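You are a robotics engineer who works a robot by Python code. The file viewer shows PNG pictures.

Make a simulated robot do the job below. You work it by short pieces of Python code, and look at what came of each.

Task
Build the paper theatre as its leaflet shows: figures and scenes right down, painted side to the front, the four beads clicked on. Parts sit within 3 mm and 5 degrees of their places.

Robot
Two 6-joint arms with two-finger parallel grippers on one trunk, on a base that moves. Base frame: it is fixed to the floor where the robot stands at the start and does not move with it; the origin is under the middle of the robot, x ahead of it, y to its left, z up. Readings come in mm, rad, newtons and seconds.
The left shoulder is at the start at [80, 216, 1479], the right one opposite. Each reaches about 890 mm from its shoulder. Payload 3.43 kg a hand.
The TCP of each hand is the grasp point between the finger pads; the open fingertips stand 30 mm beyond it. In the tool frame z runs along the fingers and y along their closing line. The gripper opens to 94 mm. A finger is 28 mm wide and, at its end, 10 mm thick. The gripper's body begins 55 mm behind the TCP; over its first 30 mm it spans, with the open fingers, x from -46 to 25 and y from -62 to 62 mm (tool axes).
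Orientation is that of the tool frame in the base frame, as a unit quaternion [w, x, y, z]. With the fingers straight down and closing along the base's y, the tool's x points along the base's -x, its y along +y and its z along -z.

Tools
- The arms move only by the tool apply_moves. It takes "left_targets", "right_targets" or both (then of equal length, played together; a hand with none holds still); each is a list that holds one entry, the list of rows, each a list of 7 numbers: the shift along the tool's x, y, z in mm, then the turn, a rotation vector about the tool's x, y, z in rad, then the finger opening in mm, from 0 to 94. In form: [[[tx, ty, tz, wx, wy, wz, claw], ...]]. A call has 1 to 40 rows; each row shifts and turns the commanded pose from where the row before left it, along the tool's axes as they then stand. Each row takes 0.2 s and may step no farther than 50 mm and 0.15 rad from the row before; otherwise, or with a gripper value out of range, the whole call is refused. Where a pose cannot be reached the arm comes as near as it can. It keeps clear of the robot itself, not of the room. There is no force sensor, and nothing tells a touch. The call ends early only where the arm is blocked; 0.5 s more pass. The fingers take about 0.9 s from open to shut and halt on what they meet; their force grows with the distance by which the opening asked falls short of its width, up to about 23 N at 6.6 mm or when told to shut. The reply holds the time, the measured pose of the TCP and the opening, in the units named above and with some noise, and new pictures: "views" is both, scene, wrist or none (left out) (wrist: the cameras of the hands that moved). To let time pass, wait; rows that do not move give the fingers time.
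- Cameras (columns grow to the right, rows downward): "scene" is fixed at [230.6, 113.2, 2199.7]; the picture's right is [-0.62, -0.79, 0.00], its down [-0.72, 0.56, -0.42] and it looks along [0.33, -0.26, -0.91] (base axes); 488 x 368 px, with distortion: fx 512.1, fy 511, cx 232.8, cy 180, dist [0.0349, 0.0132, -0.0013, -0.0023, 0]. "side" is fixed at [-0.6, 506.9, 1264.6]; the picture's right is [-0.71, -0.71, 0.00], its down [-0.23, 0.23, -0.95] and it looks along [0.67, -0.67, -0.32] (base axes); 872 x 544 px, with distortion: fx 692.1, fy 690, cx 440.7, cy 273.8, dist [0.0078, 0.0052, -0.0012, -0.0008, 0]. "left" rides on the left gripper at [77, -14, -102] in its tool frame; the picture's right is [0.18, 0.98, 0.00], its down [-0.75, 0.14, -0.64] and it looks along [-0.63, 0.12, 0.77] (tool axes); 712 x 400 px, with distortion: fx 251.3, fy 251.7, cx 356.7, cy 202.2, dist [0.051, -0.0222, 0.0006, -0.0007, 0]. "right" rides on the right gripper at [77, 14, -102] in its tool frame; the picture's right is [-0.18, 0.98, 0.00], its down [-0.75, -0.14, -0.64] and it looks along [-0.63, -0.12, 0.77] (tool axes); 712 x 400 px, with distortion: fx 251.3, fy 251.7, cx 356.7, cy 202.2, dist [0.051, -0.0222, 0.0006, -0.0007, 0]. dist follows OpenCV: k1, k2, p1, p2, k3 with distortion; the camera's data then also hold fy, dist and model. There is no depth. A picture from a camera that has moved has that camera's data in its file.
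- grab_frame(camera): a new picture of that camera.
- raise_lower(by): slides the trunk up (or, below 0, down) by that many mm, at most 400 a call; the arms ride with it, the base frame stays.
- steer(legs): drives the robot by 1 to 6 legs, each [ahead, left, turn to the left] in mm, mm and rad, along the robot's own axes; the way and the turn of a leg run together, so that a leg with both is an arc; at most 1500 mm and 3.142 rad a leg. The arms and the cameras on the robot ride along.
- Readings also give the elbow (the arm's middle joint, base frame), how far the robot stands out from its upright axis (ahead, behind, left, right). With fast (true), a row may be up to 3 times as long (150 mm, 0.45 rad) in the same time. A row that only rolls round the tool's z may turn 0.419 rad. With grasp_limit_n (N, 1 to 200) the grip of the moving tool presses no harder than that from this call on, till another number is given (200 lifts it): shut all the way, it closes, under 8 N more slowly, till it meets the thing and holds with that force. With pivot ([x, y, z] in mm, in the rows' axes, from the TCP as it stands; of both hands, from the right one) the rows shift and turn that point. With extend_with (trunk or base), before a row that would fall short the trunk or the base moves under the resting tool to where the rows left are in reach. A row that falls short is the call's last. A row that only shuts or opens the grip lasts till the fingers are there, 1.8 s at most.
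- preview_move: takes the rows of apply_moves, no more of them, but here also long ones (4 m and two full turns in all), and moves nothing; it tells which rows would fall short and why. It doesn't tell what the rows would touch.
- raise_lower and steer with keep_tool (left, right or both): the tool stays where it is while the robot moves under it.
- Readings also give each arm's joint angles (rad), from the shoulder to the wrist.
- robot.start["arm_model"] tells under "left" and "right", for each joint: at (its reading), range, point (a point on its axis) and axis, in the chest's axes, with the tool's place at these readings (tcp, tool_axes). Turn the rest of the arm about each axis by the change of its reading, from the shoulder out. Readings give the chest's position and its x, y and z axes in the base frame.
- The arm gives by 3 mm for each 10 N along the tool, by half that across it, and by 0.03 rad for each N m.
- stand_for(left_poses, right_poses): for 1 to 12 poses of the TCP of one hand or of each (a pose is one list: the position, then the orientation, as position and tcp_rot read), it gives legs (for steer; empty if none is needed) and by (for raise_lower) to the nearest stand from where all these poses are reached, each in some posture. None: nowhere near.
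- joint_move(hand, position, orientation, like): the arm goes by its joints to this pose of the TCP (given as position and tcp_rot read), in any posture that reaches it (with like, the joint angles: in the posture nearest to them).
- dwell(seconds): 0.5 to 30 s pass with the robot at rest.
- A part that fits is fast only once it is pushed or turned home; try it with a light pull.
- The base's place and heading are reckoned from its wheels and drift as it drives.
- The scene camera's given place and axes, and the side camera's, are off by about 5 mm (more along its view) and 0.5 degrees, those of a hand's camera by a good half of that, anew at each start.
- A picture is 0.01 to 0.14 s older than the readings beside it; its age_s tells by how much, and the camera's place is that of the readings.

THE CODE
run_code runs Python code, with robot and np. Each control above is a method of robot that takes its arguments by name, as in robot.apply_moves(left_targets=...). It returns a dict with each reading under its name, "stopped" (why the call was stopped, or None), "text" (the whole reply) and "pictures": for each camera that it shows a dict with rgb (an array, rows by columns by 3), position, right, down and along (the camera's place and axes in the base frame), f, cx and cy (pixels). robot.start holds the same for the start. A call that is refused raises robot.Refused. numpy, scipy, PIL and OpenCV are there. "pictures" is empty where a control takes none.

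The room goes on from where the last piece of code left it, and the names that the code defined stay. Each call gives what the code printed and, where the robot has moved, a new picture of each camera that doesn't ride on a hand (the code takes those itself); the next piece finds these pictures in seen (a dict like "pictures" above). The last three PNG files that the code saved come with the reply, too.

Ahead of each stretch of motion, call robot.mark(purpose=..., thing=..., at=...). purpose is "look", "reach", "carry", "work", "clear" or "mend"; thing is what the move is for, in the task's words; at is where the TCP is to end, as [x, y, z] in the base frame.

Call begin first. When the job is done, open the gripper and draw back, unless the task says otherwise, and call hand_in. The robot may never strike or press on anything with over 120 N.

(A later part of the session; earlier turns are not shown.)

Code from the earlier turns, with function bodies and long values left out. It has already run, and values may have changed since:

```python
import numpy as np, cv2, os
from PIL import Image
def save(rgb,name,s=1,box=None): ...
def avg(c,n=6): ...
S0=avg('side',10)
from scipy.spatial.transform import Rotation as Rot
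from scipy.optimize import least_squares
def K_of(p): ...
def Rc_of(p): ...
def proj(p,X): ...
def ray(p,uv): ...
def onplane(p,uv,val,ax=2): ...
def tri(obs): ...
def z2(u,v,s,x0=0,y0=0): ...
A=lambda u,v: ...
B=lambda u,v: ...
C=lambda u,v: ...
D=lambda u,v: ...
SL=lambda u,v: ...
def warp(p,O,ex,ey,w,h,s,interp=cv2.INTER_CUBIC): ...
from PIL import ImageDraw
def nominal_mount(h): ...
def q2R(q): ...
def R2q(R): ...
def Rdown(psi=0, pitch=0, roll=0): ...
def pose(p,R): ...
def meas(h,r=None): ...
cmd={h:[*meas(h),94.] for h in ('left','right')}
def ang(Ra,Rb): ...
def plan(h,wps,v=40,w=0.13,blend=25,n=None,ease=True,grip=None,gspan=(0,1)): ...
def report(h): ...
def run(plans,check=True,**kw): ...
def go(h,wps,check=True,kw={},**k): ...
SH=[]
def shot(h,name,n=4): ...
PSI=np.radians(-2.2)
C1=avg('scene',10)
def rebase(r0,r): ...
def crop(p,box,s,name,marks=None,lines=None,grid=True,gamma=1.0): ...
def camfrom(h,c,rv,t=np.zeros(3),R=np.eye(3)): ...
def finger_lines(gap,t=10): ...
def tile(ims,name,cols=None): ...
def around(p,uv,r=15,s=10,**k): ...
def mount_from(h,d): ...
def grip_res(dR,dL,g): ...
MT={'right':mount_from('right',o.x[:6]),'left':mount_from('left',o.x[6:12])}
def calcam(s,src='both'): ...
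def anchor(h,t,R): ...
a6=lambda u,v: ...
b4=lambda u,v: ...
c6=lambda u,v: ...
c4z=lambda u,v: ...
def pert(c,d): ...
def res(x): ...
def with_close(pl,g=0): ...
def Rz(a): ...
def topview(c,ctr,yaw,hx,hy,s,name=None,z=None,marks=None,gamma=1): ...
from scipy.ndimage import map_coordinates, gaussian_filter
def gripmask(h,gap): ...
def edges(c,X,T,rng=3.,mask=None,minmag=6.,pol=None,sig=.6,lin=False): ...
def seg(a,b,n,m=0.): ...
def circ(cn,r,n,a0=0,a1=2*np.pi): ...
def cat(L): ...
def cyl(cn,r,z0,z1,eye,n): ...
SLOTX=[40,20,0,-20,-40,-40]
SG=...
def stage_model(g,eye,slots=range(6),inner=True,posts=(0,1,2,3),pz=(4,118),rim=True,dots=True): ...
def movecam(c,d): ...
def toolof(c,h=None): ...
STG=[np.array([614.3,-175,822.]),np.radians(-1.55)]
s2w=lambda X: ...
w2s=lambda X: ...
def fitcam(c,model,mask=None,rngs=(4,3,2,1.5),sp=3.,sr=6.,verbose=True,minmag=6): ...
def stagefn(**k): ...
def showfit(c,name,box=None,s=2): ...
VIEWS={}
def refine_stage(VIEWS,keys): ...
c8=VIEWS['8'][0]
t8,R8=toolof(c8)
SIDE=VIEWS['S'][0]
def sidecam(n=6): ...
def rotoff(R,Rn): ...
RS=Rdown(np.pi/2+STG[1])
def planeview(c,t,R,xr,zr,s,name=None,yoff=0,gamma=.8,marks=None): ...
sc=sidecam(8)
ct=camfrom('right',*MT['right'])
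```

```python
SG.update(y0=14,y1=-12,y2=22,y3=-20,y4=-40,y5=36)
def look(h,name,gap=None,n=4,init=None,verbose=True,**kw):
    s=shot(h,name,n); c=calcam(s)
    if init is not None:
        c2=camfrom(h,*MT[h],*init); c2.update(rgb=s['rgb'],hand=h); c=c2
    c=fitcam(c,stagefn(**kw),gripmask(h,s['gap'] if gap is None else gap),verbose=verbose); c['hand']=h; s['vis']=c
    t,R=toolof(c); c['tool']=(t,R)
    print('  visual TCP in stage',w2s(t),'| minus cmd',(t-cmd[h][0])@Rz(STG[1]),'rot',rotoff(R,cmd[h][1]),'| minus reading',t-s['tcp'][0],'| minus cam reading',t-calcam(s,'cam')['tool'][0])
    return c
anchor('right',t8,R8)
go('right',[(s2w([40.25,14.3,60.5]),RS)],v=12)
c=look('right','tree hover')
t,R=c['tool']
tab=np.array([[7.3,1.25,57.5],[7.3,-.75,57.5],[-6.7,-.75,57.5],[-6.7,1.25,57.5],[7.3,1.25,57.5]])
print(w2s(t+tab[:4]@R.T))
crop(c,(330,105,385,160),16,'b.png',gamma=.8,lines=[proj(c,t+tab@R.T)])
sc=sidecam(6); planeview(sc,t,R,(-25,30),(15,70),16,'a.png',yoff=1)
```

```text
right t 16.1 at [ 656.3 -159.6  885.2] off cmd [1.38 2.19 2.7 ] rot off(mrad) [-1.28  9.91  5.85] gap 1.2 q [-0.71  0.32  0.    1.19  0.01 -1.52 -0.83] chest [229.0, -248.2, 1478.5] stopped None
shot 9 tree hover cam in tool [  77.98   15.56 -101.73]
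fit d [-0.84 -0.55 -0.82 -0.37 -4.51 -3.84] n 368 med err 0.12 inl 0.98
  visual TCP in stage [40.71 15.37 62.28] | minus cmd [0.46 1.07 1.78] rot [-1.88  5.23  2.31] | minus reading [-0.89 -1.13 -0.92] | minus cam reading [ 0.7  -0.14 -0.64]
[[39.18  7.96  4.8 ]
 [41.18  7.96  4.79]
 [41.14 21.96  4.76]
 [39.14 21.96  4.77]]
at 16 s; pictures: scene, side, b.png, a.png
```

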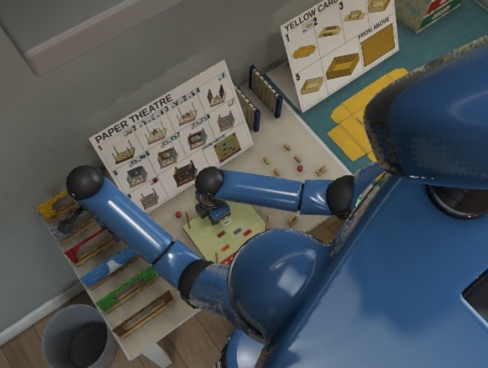

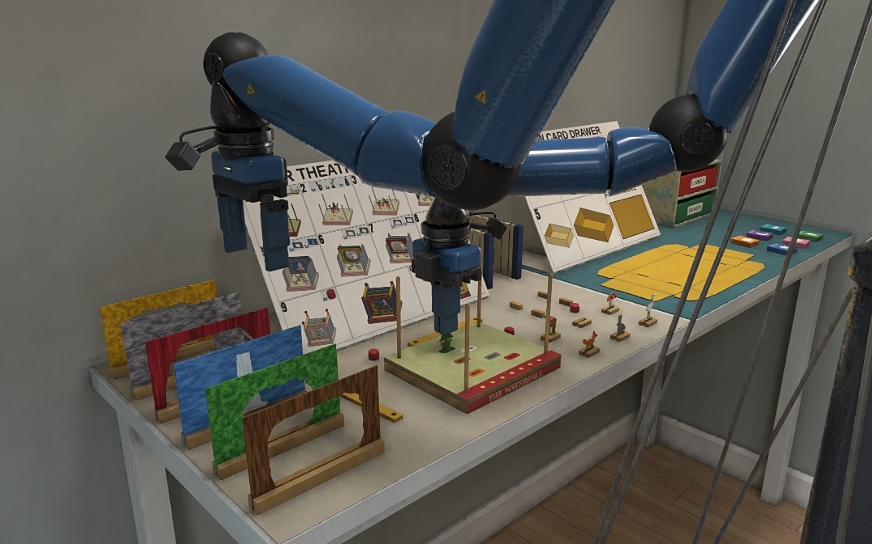

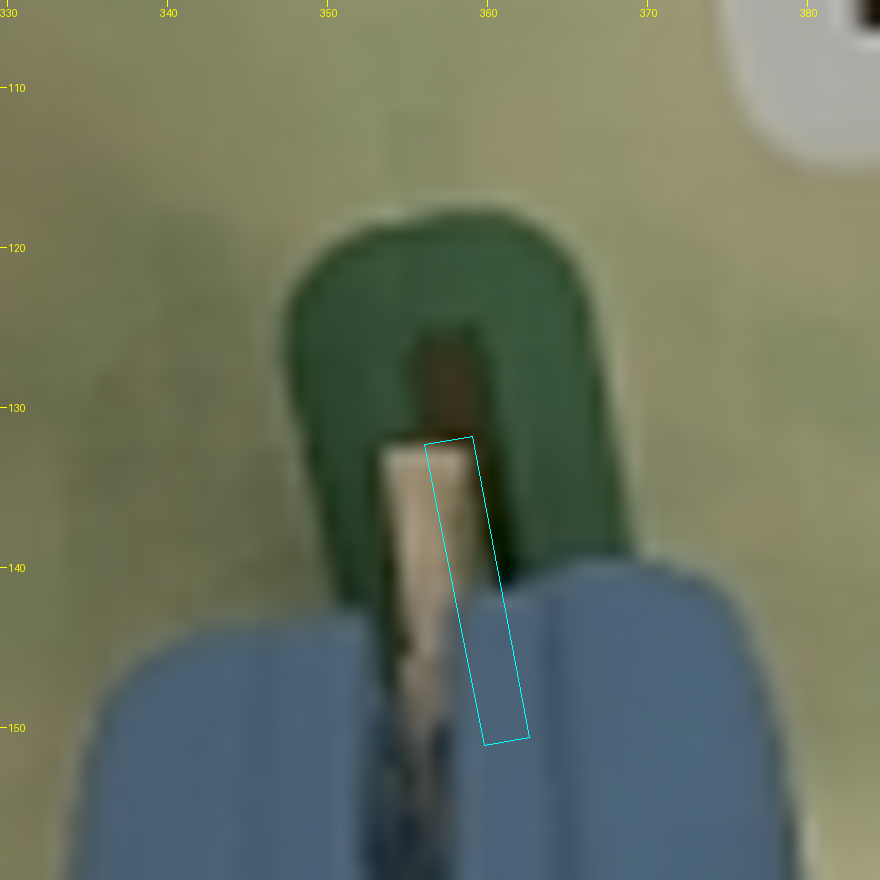

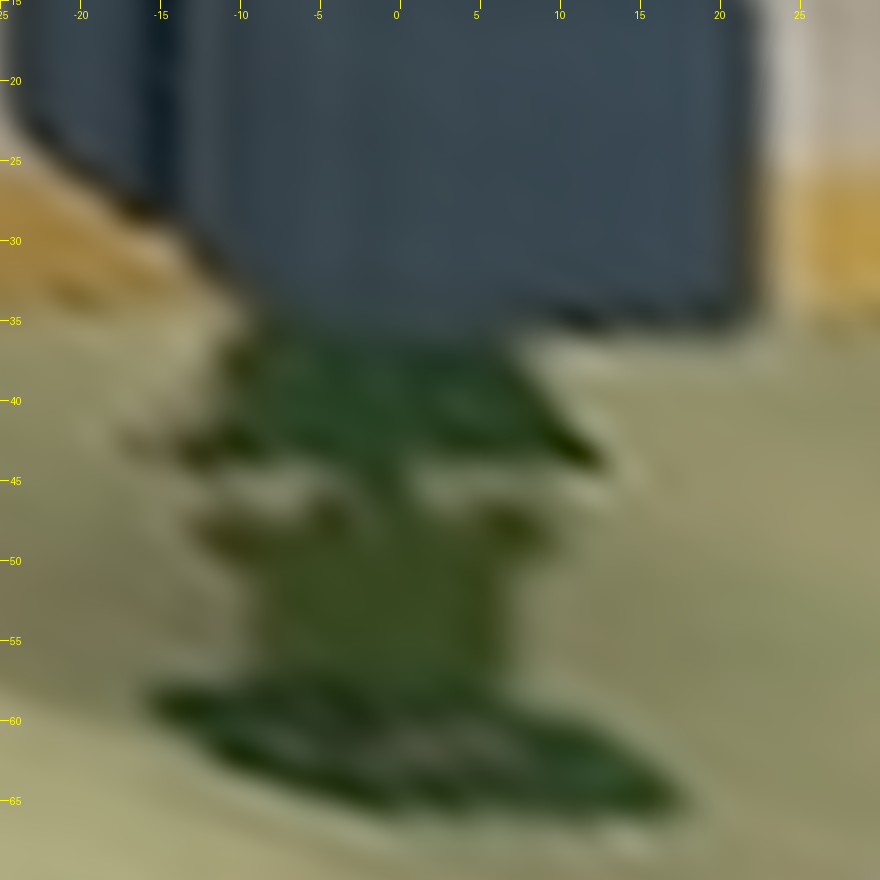

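```python
def nudge(h,d,dR=None,**k):
    """shift by d in stage axes from the present command"""
    p=cmd[h][0]+Rz(STG[1])@np.array(d,float); R=cmd[h][1] if dR is None else dR@cmd[h][1]
    return go(h,[(p,R)],**k)
anchor('right',t,R)
nudge('right',[-.15,-1.2,-3.2],n=2)
c=look('right','tree mouth'); t,R=c['tool']
tab=np.array([[7,1.25,57.5],[7,-.75,57.5],[-7,-.75,57.5],[-7,1.25,57.5],[7,1.25,57.5]])
print(w2s(t+tab[:4]@R.T).mean(0))
crop(c,(330,105,385,160),16,'b.png',gamma=.8,lines=[proj(c,t+tab@R.T)])
```

```text
right t 16.8 at [ 655.1 -161.3  881.7] off cmd [-0.12  0.63  0.62] rot off(mrad) [-0.83  3.29  2.11] gap 1.2 q [-0.71  0.32  0.    1.19  0.01 -1.51 -0.83] chest [228.8, -248.4, 1478.5] stopped None
shot 10 tree mouth cam in tool [  77.01   13.73 -102.06]
fit d [-0.92 -0.23 -0.75  0.1  -4.95 -2.59] n 366 med err 0.10 inl 0.98
  visual TCP in stage [40.25 14.62 59.11] | minus cmd [-0.31  0.45  0.04] rot [ 0.12 -1.17 -0.03] | minus reading [-0.17 -0.17 -0.59] | minus cam reading [-0.27 -0.34 -0.76]
[39.77 14.51  1.62]
at 17 s; pictures: scene, side, b.png
```

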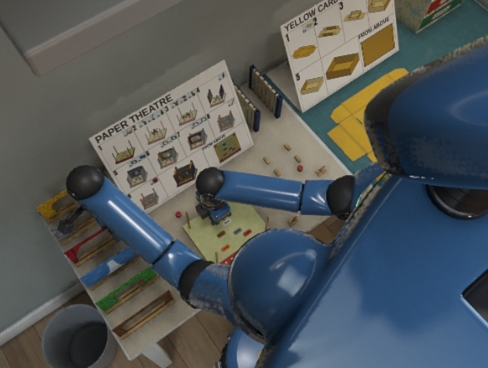

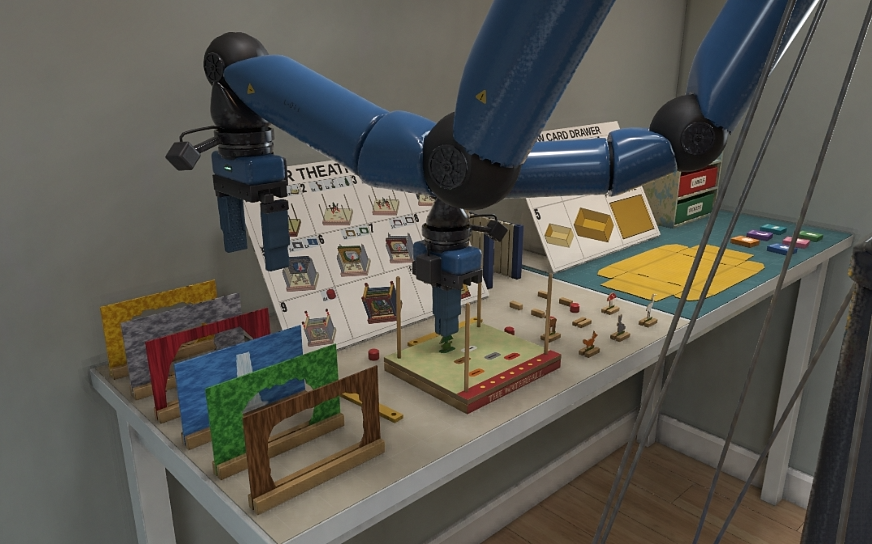

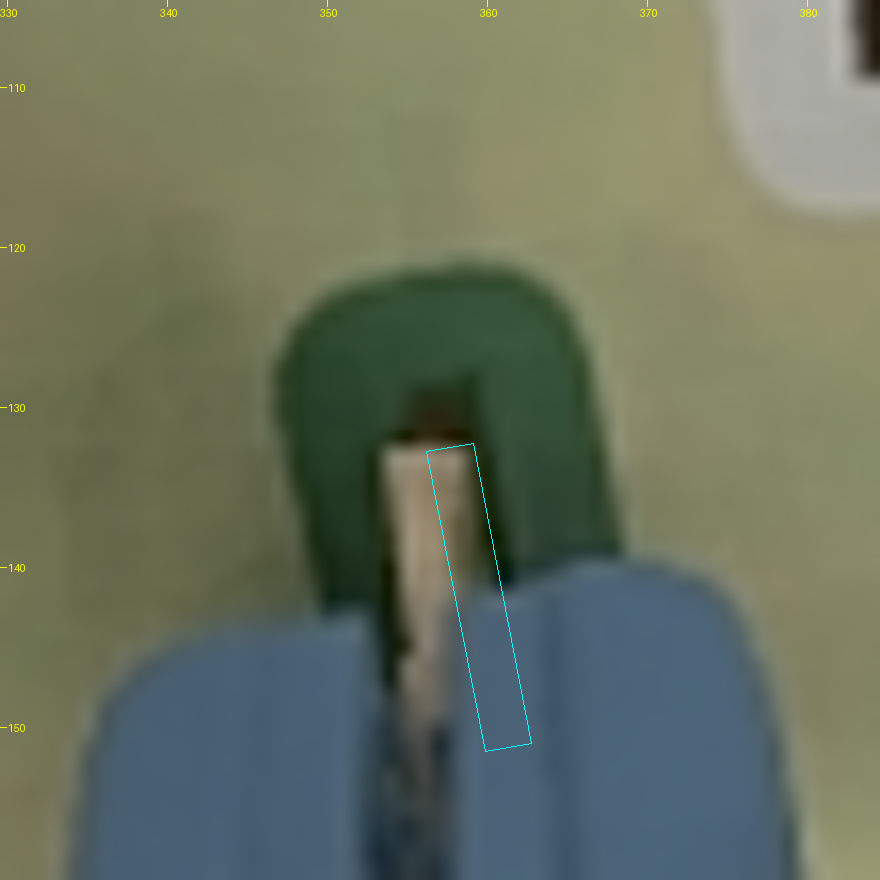

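```python
anchor('right',t,R)
nudge('right',[.1,-.4,-4.6],n=2)
c=look('right','tree started'); t,R=c['tool']
print(w2s(t+tab[:4]@R.T).mean(0))
crop(c,(330,105,385,160),16,'b.png',gamma=.8,lines=[proj(c,t+tab@R.T)])
sc=sidecam(6); planeview(sc,t,R,(-25,30),(15,70),16,'a.png',yoff=1)
```

```text
right t 17.6 at [ 656.9 -162.5  877.1] off cmd [ 1.88 -0.63  0.59] rot off(mrad) [0.48 5.86 2.14] gap 1.2 q [-0.71  0.32  0.    1.17  0.01 -1.49 -0.84] chest [228.9, -248.3, 1478.5] stopped None
shot 11 tree started cam in tool [  77.62   16.36 -101.62]
fit d [-1.23  0.01 -0.66 -0.1  -4.13 -2.97] n 365 med err 0.11 inl 0.97
  visual TCP in stage [40.51 13.24 54.29] | minus cmd [ 0.16 -0.98 -0.22] rot [-0.07  0.9  -0.07] | minus reading [-1.75 -0.36 -0.81] | minus cam reading [ 0.57  0.28 -0.41]
[39.98 13.13 -3.2 ]
at 18 s; pictures: scene, side, b.png, a.png
```

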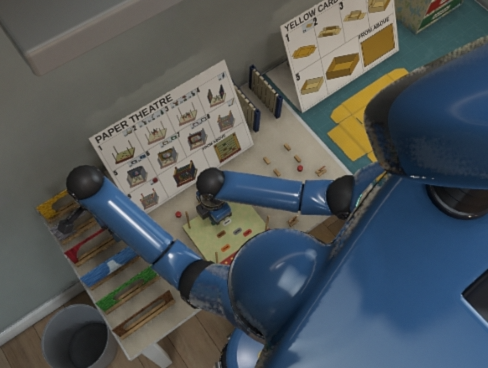

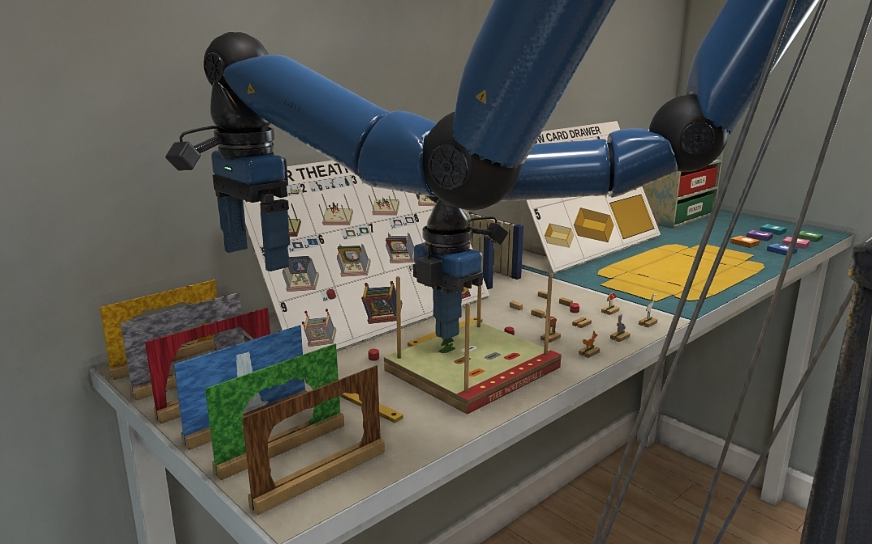

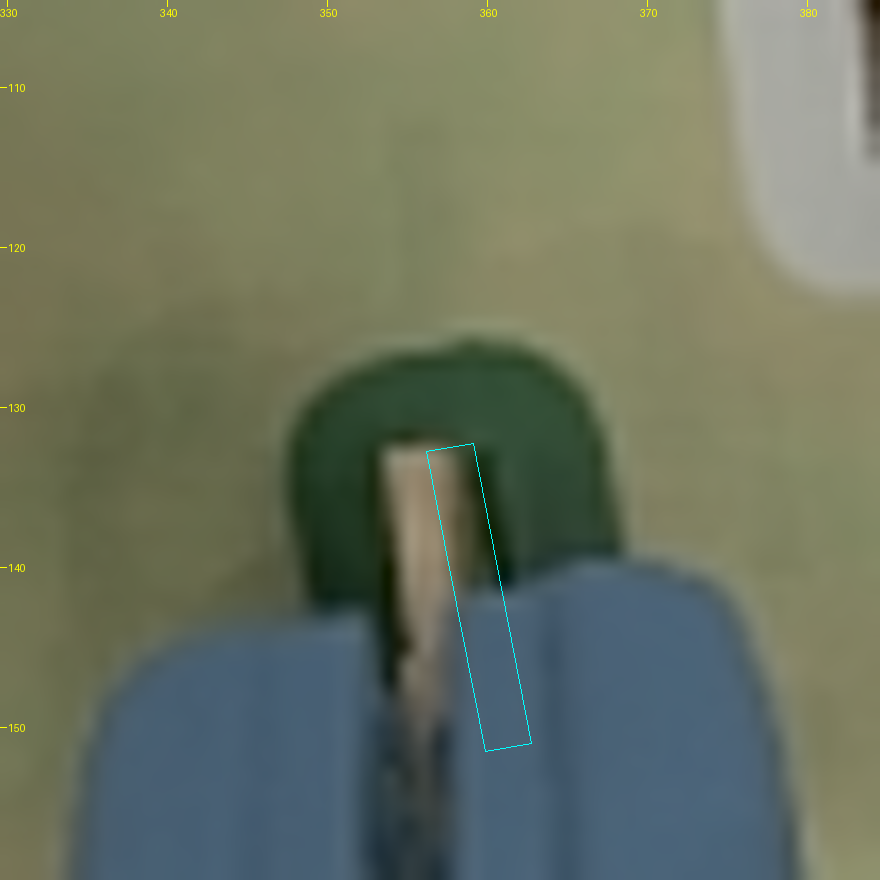

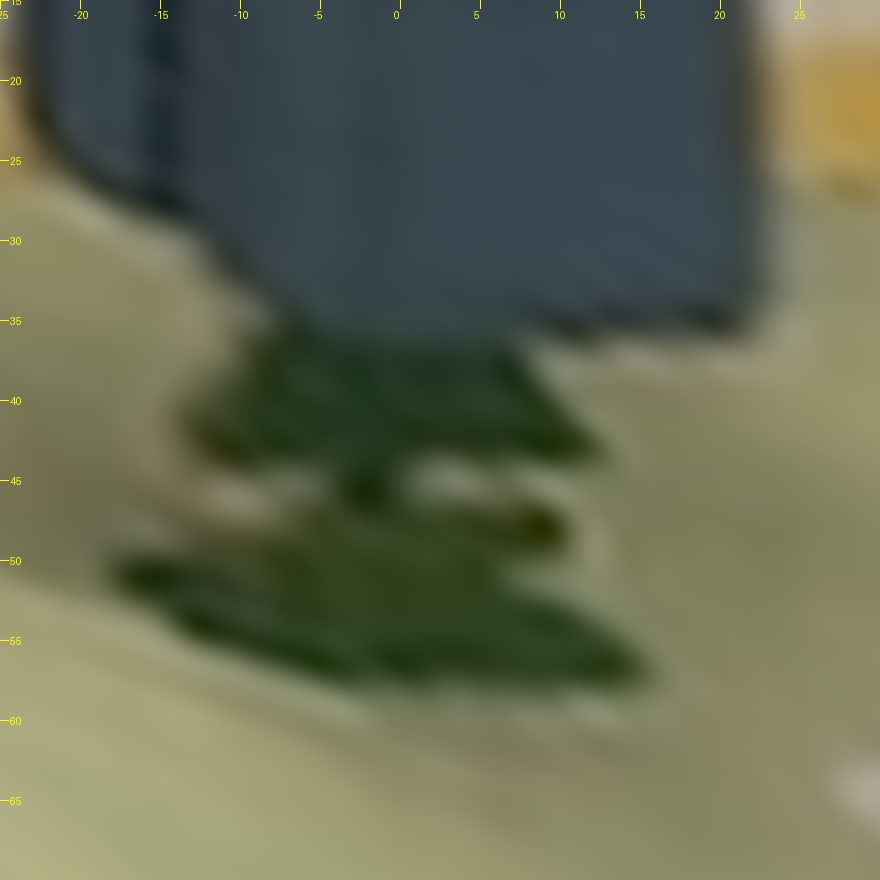

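```python
anchor('right',t,R)
robot.mark(purpose='work',thing='tree figure',at=list(map(float,s2w([40.5,13.7,49]))))
nudge('right',[0,.5,-5.9],n=2)
c=look('right','tree down'); t,R=c['tool']
crop(c,(330,105,385,160),16,'b.png',gamma=.8,lines=[proj(c,t+tab@R.T)])
sc=sidecam(6); planeview(sc,t,R,(-25,30),(15,70),16,'a.png',yoff=1)
```

```text
right t 18.2 at [ 656.7 -163.3  872.9] off cmd [ 1.54 -0.94  2.51] rot off(mrad) [0.55 4.96 2.21] gap 1.2 q [-0.71  0.32  0.    1.15  0.01 -1.48 -0.84] chest [228.5, -248.5, 1478.6] stopped None
shot 12 tree down cam in tool [  76.6    15.29 -102.74]
fit d [-1.48  0.54 -0.68 -1.46 -5.18 -1.99] n 362 med err 0.10 inl 0.98
  visual TCP in stage [40.61 13.45 50.6 ] | minus cmd [ 0.1  -0.28  2.21] rot [-0.22 -0.16  0.06] | minus reading [-1.44  0.65 -0.3 ] | minus cam reading [-0.18  0.08 -1.15]
at 18 s; pictures: scene, side, b.png, a.png
```

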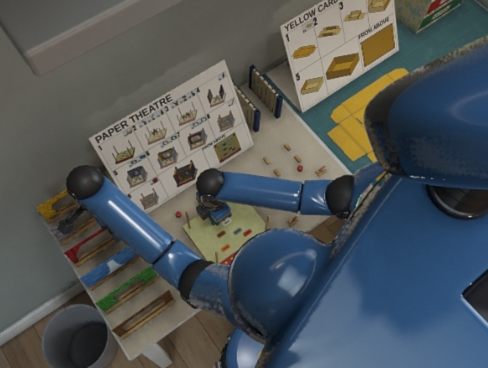

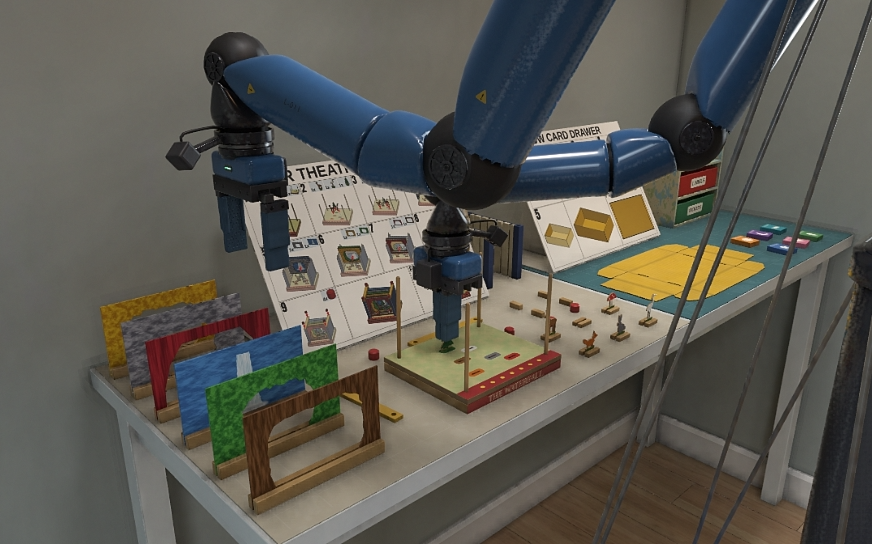

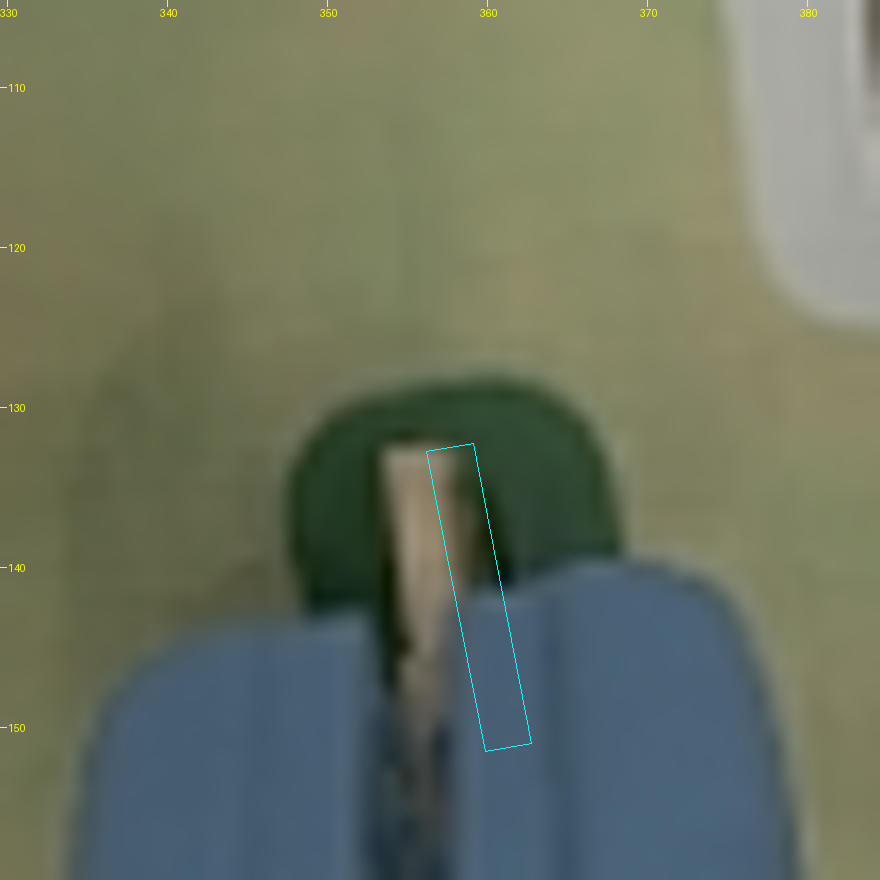

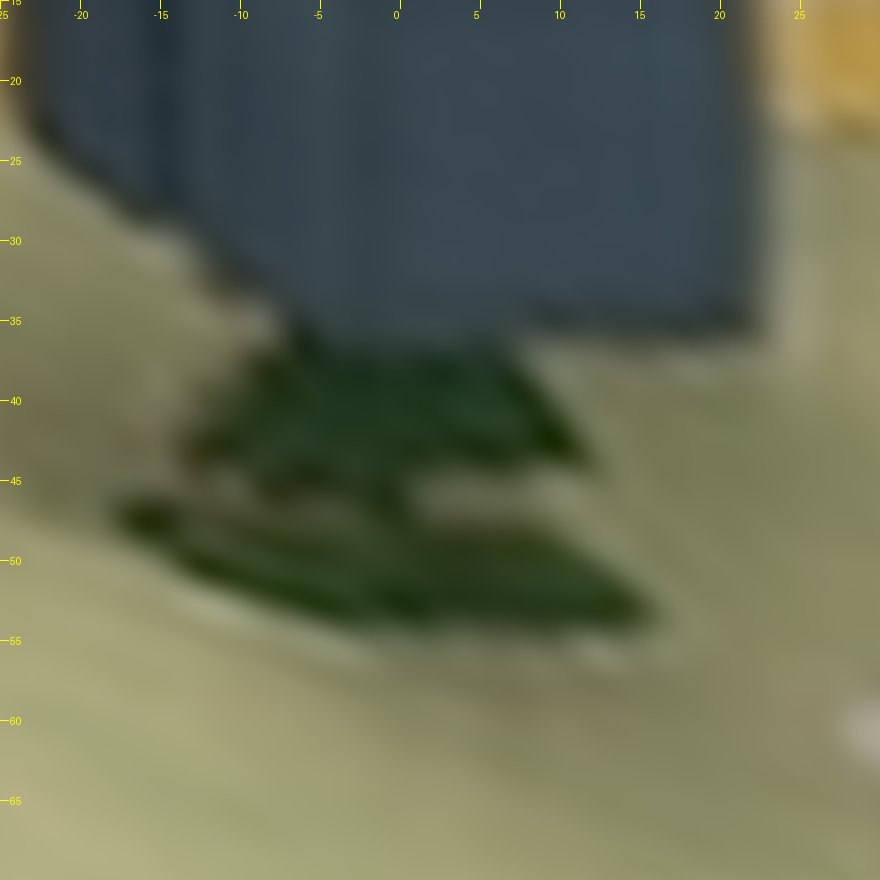

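```python
S0c={k:v for k,v in SIDE.items()}
def xview(c,x,y,zr,hy,s,yaw=0,gamma=.8):
    R=Rz(yaw); O=np.array([x,y,zr[1]])+R[:,1]*hy
    im=warp(c,O,-R[:,1],[0,0,-1],2*hy,zr[1]-zr[0],s,cv2.INTER_LANCZOS4); im=Image.fromarray((255*(im/255)**gamma).astype(np.uint8)); d=ImageDraw.Draw(im)
    for yy in range(-int(hy//10)*10,int(hy)+1,10): X=(hy-yy)*s; d.line([X,0,X,8],fill=(255,255,0)); d.text((X-6,9),str(yy),fill=(255,255,0))
    for z in range(int(np.ceil(zr[0]/10))*10,int(zr[1]),10): Y=(zr[1]-z)*s; d.line([0,Y,8,Y],fill=(255,255,0)); d.text((10,Y-5),str(z),fill=(255,255,0))
    return im
c4=calcam(SH[4]); c6_=calcam(SH[6])
FIG={'tree':onplane(c4,(392,144.8),810),'mush':onplane(c4,(383.3,66.8),810),'heron':onplane(c4,(463,49),810),'deer':onplane(c4,(398.5,198.3),810),'rabbit':onplane(c6_,(455.2,90.3),810),'fox':onplane(c6_,(450,182.3),810)}
print(FIG)
tile([xview(S0c,FIG[k][0]-1,FIG[k][1],(795,875),30,7,STG[1]) for k in FIG],'a.png',3)
tile([xview(VIEWS['2'][0],FIG[k][0]-1,FIG[k][1],(795,875),30,7,STG[1]) for k in('deer','fox')]+[xview(calcam(SH[7]),FIG['rabbit'][0]+1,FIG['rabbit'][1],(795,875),30,7,STG[1])]+[xview(VIEWS['0'][0],FIG[k][0]-1,FIG[k][1],(795,875),30,7,STG[1]) for k in('heron','mush','rabbit')],'b.png',3)
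```

```text
{'tree': array([ 598.35, -431.98,  810.  ]), 'mush': array([ 595.91, -515.96,  810.  ]), 'heron': array([ 521.48, -513.56,  810.  ]), 'deer': array([ 600.27, -348.38,  810.  ]), 'rabbit': array([ 523.4, -429.6,  810. ]), 'fox': array([ 525.69, -346.35,  810.  ])}
at 18 s; pictures: a.png, b.png
```

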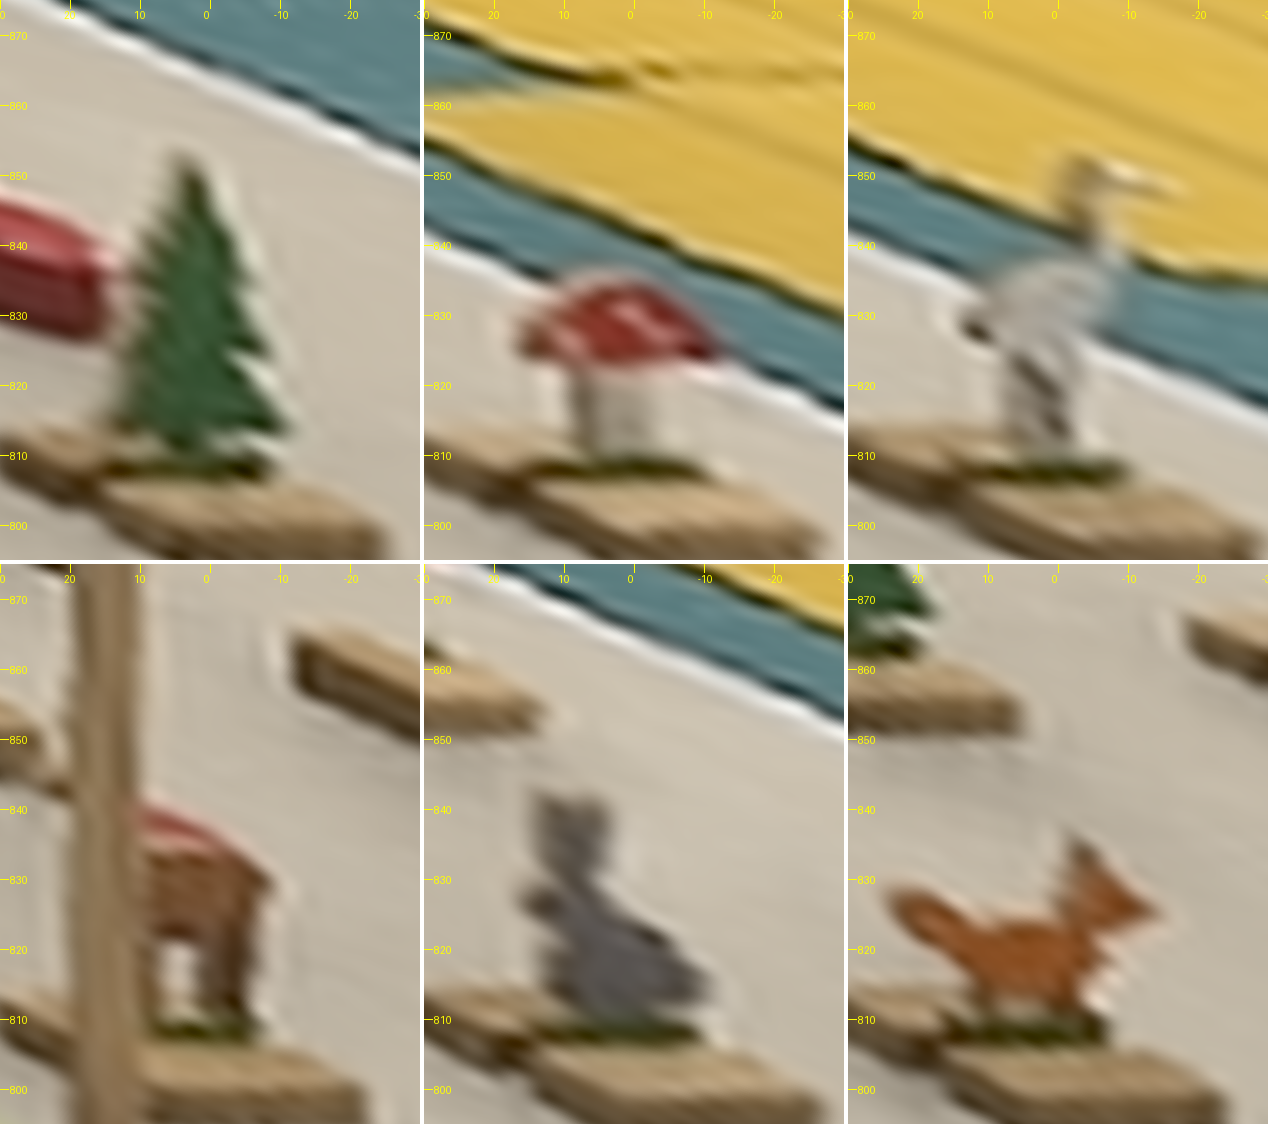

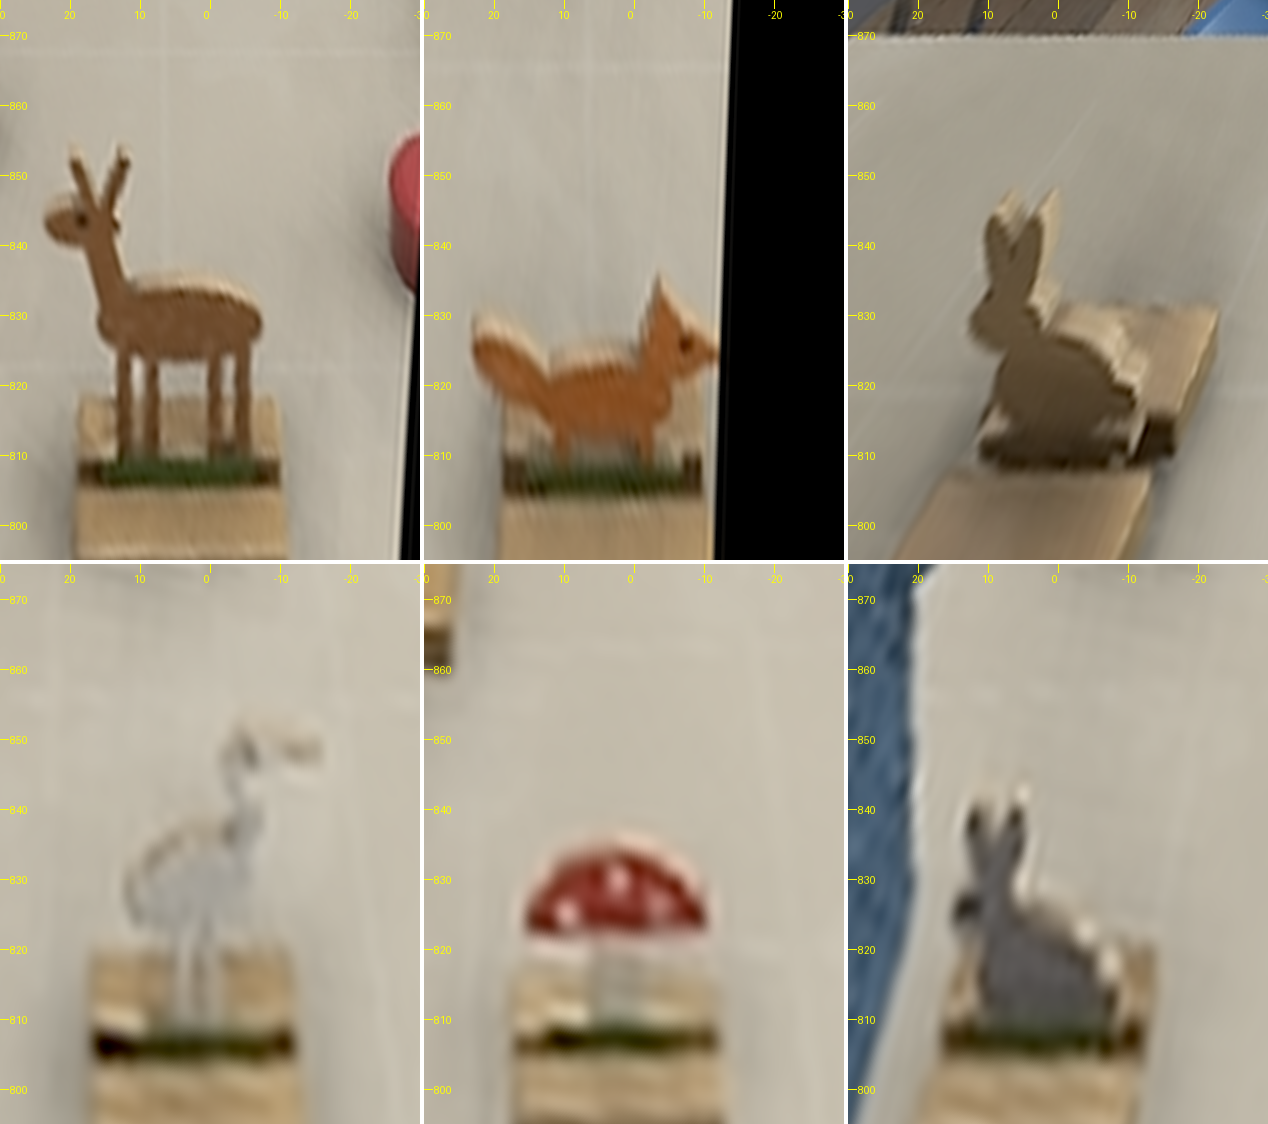

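```python
FIG={'mush':[595.9,-513.0],'heron':[521.5,-511.5],'deer':[600.2,-344.3],'rabbit':[523.2,-427.5],'fox':[525.6,-342.3]}
def with_open(pl,g):
    rows,end=pl; return [[0,0,0,0,0,0,float(g)]]+rows,end
def release_and(h,g,wps,grip=None,**k):
    cmd[h][2]=g
    return run({h:with_open(plan(h,wps,grip=grip,**k),g)})
p0=cmd['right'][0].copy()
robot.mark(purpose='reach',thing='heron figure',at=[521.5,-508.5,897])
release_and('right',9,[(p0+[0,0,62],None),([612,-275,938],RS),([521.5,-508.5,925],RS),([521.5,-508.5,897],RS)],grip=20,gspan=(.4,.6),blend=22)
a=shot('right','above heron'); c=calcam(a); print(c['tool'][0])
save(a['rgb'],'a.png',2); crop(a,(320,70,400,170),10,'b.png',gamma=.8)
sc=sidecam(4); crop(sc,(410,310,490,370),12,'c.png')
```

```text
right t 21.9 at [ 523.3 -509.7  898.2] off cmd [ 1.8 -1.2  1.2] rot off(mrad) [5.73 5.58 7.25] gap 20.7 q [ 0.22 -0.38  0.    1.98  0.   -1.62 -1.76] chest [229.1, -248.5, 1478.5] stopped None
shot 13 above heron cam in tool [  78.52   14.42 -101.96]
[ 523.19 -510.51  898.15]
at 22 s; pictures: scene, side, a.png, b.png, c.png
```

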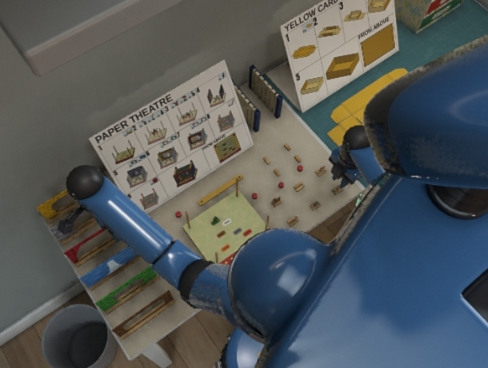

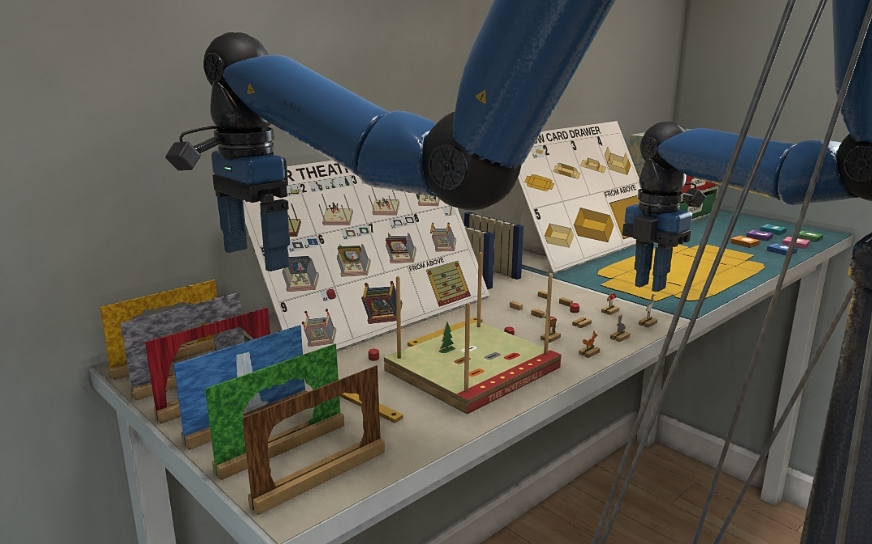

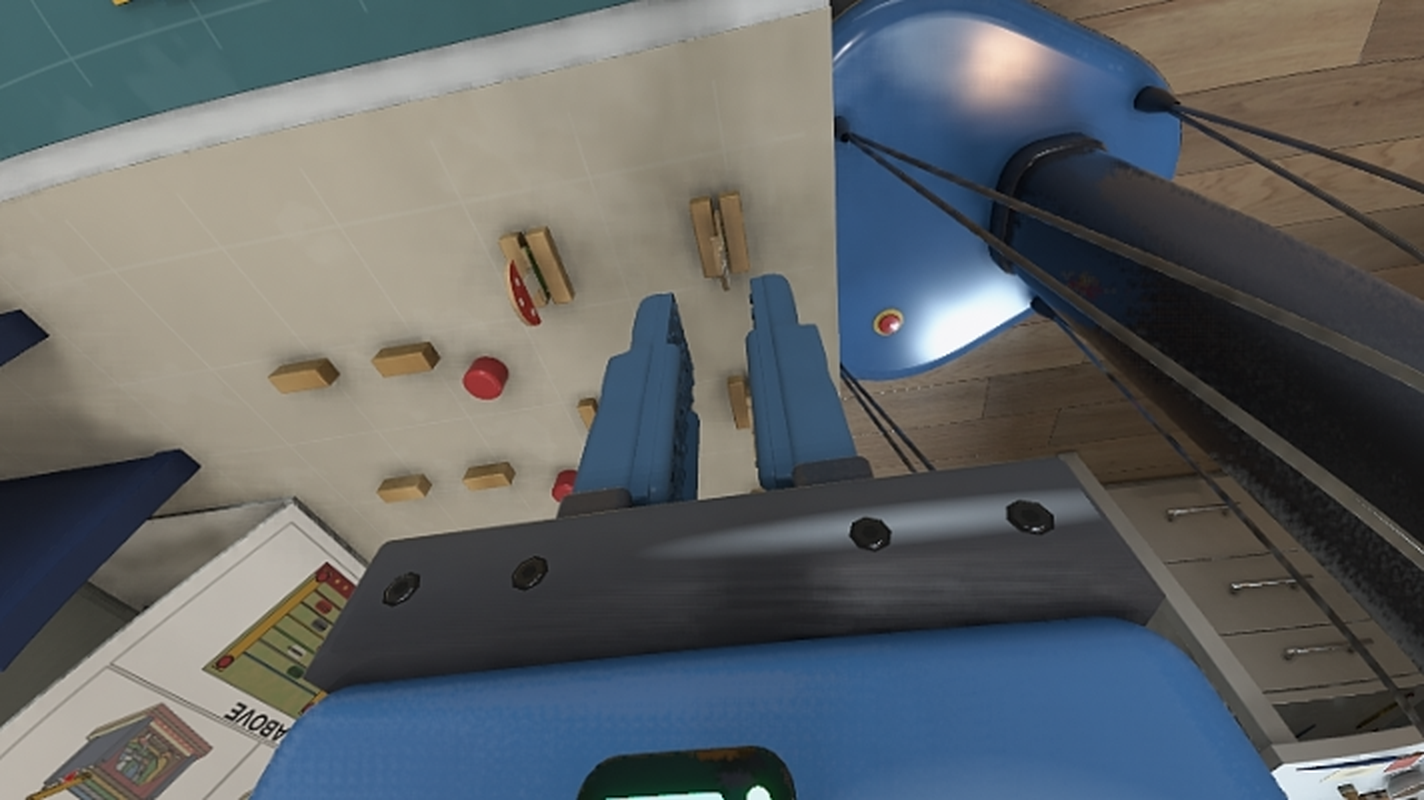

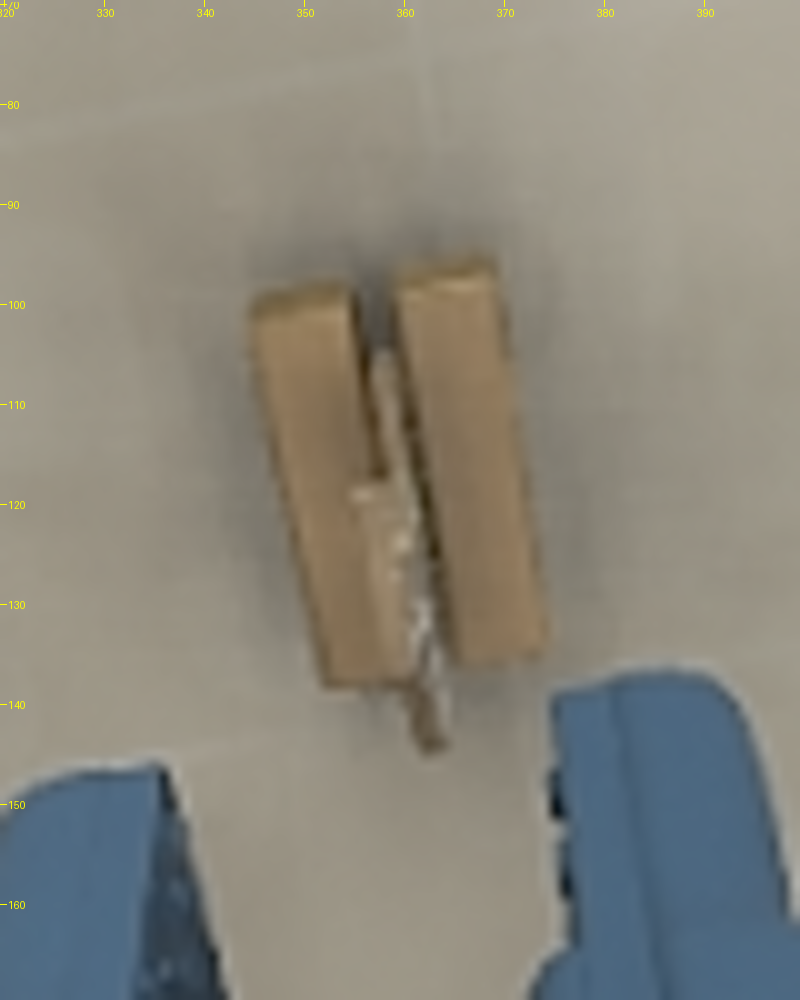

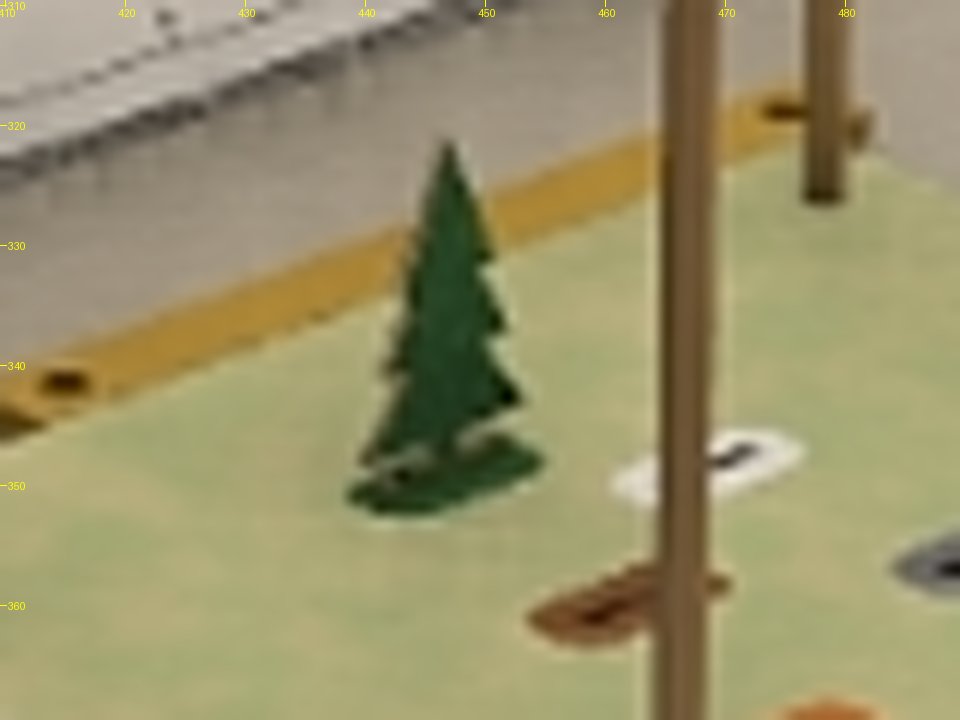

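```python
def fitobj(cams,model,x0,sig,rngs=(4,3,2,1.5),verbose=True,minmag=5):
    """cams: list of (cam,mask); model(x,cam)->X,T"""
    x0=np.array(x0,float); x=x0.copy(); sig=np.array(sig,float)
    for rng in rngs:
        obs=[edges(c,*model(x,c),rng,m,minmag) for c,m in cams]
        def f(x):
            return np.concatenate([((proj(c,model(x,c)[0][ok])-mm[ok])*n[ok]).sum(1)/.25 for (c,m),(ok,mm,n,_) in zip(cams,obs) if ok.any()]+[(x-x0)/sig])
        o=least_squares(f,x,loss='cauchy',f_scale=max(1,rng-1),x_scale=sig); x=o.x
    e=o.fun[:-len(x)]*.25; k=0
    for (c,m),(ok,mm,n,_) in zip(cams,obs): c['fit']=(model(x,c)[0][ok],mm[ok],e[k:k+ok.sum()]); k+=ok.sum()
    if verbose: print('obj',x,'n',len(e),'med %.2f inl %.2f'%(np.median(np.abs(e)),np.mean(np.abs(e)<.5)))
    return x
ZT=800.
def stand_model(x,c):
    cx,cy,yaw,hw,hl=x; L=[]; z=ZT+6
    for s in(1,-1): L+=[seg([s*hw,-13,z],[s*hw,13,z],14),seg([s*2.5,hl,z],[s*8.5,hl,z],5),seg([s*2.5,-hl,ZT],[s*8.5,-hl,ZT],5)]
    X,T=cat(L); R=Rz(np.radians(yaw)); return X@R.T+[cx,cy,0],T@R.T
def find_fig(a,name):
    c=calcam(a); x=fitobj([(c,gripmask('right',a['gap']))],stand_model,[*FIG[name],-1.55,9.6,15],[3,3,1,.3,.5])
    return c,x
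c,x=find_fig(a,'heron'); showfit(c,'b.png',(320,70,400,170),10)
print(onplane(c,(358,104.5),ZT+10))
```

```text
obj [ 521.27 -510.9    -1.46    9.7    14.21] n 44 med 0.11 inl 0.89
[ 520.35 -524.46  810.  ]
at 22 s; pictures: b.png
```

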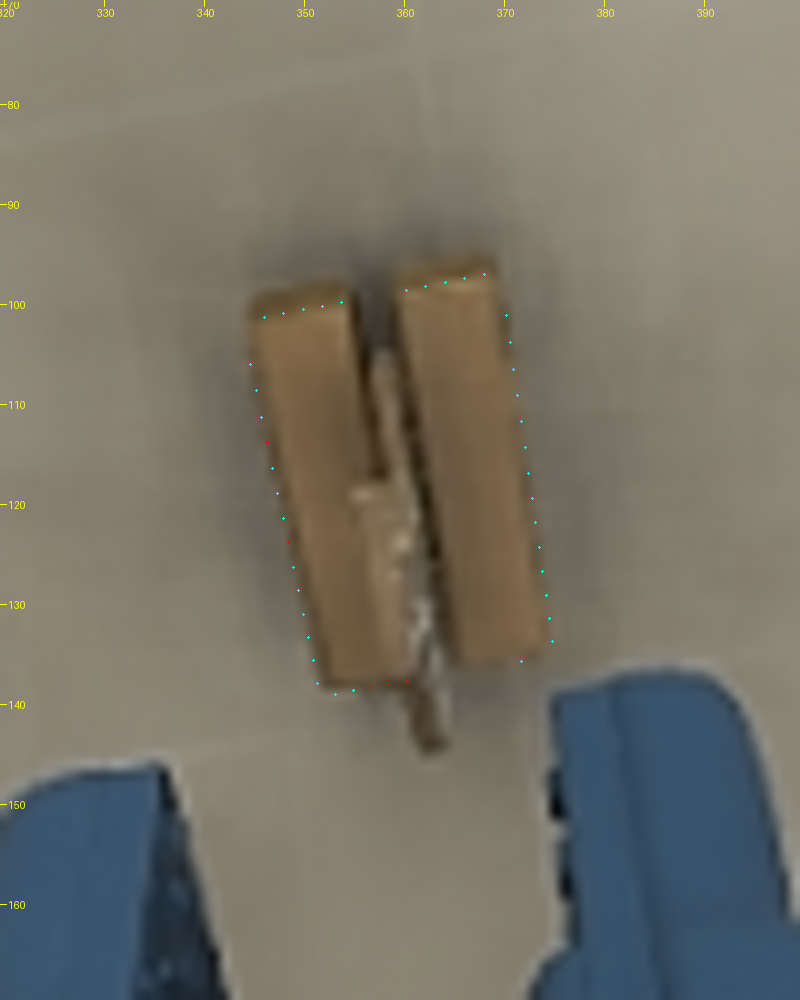

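```python
def stand_model(x,c):
    cx,cy,yaw,hw,hl=x; L=[]; z=ZT+6
    for s in(1,-1): L+=[seg([s*hw,-13,z],[s*hw,13,z],14),seg([s*2.5,hl,z],[s*8.5,hl,z],5),seg([s*2.5,-hl,z],[s*8.5,-hl,z],5)]
    X,T=cat(L); R=Rz(np.radians(yaw)); return X@R.T+[cx,cy,0],T@R.T
def tolist(p): return [round(float(v),1) for v in p]
def pick_fig(name,a,ztcp,xoff=3.):
    c,x=find_fig(a,name); anchor('right',*c['tool'])
    tgt=np.array([x[0],x[1],ztcp])+Rz(STG[1])@[0,xoff,0]
    robot.mark(purpose='reach',thing=name+' figure',at=tolist(tgt))
    run({'right':with_close(plan('right',[(tgt,RS)],v=22,grip=12))})
    g=shot('right',name+' gripped',3); print('  grasp pose',calcam(g)['tool'][0])
    return g
def carry_fig(name,slot,ztab,xoff=3.,zc=935):
    p0=cmd['right'][0].copy(); sx,sy=SLOTX[slot],SG['y%d'%slot]
    end=s2w([sx+.2,sy+xoff,ztab+7])
    robot.mark(purpose='carry',thing=name+' figure',at=tolist(end))
    up=p0.copy(); up[2]=zc-10; mid=s2w([sx*.25,-90,zc-822]); ov=end.copy(); ov[2]=zc-12
    go('right',[(up,RS),(mid,RS),(ov,RS),(end,RS)],blend=25)
def tabview(c,ztab,xc=3.,yc=.1):
    t,R=c['tool']; tab=np.array([[xc+7,yc+1,ztab],[xc+7,yc-1,ztab],[xc-7,yc-1,ztab],[xc-7,yc+1,ztab],[xc+7,yc+1,ztab]])
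    gr=np.array([[xc+11,yc+1,ztab-7],[xc+11,yc-1,ztab-7],[xc+11,yc-1,ztab-10],[xc+11,yc+1,ztab-10],[xc+11,yc+1,ztab-7]])
    print('  tab centre in stage',w2s(t+tab[:4]@R.T).mean(0))
    i1=crop(c,(335,110,380,160),16,None,gamma=.8,lines=[proj(c,t+tab@R.T),(proj(c,t+gr@R.T),(255,0,255))])
    sc=sidecam(6); o=[[xc-7,ztab],[xc+7,ztab],[xc+7,ztab-7],[xc+11,ztab-7]]
    i2=planeview(sc,t,R,(-22,28),(20,70),16,None,yoff=1,marks=[[[xc-11,ztab-7],[xc-7,ztab-7]]+o])
    tile([i1,i2],'a.png')
g=pick_fig('heron',a,852)
assert 0.3<g['gap']<3
carry_fig('heron',1,52)
c=look('right','heron hover',slots=(1,2,3,4,5)); tabview(c,52)
crop(g,(335,110,380,160),16,'b.png',gamma=.8)
```

```text
obj [ 521.17 -511.87   -1.57    9.67   15.15] n 44 med 0.13 inl 0.86
right t 23.7 at [ 521.  -508.4  852. ] off cmd [-0.26  0.47  0.  ] rot off(mrad) [-1.43 -1.39 -4.06] gap 5.1 q [ 0.21 -0.37  0.    1.83  0.   -1.47 -1.75] chest [228.8, -248.5, 1478.5] stopped None
shot 14 heron gripped cam in tool [  77.79   16.25 -100.72]
  grasp pose [ 519.86 -508.69  851.4 ]
Traceback (most recent call last):
  File "code29", line 29, in <module>
    assert 0.3<g['gap']<3
           ^^^^^^^^^^^^^^
AssertionError
at 24 s; pictures: scene, side
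```

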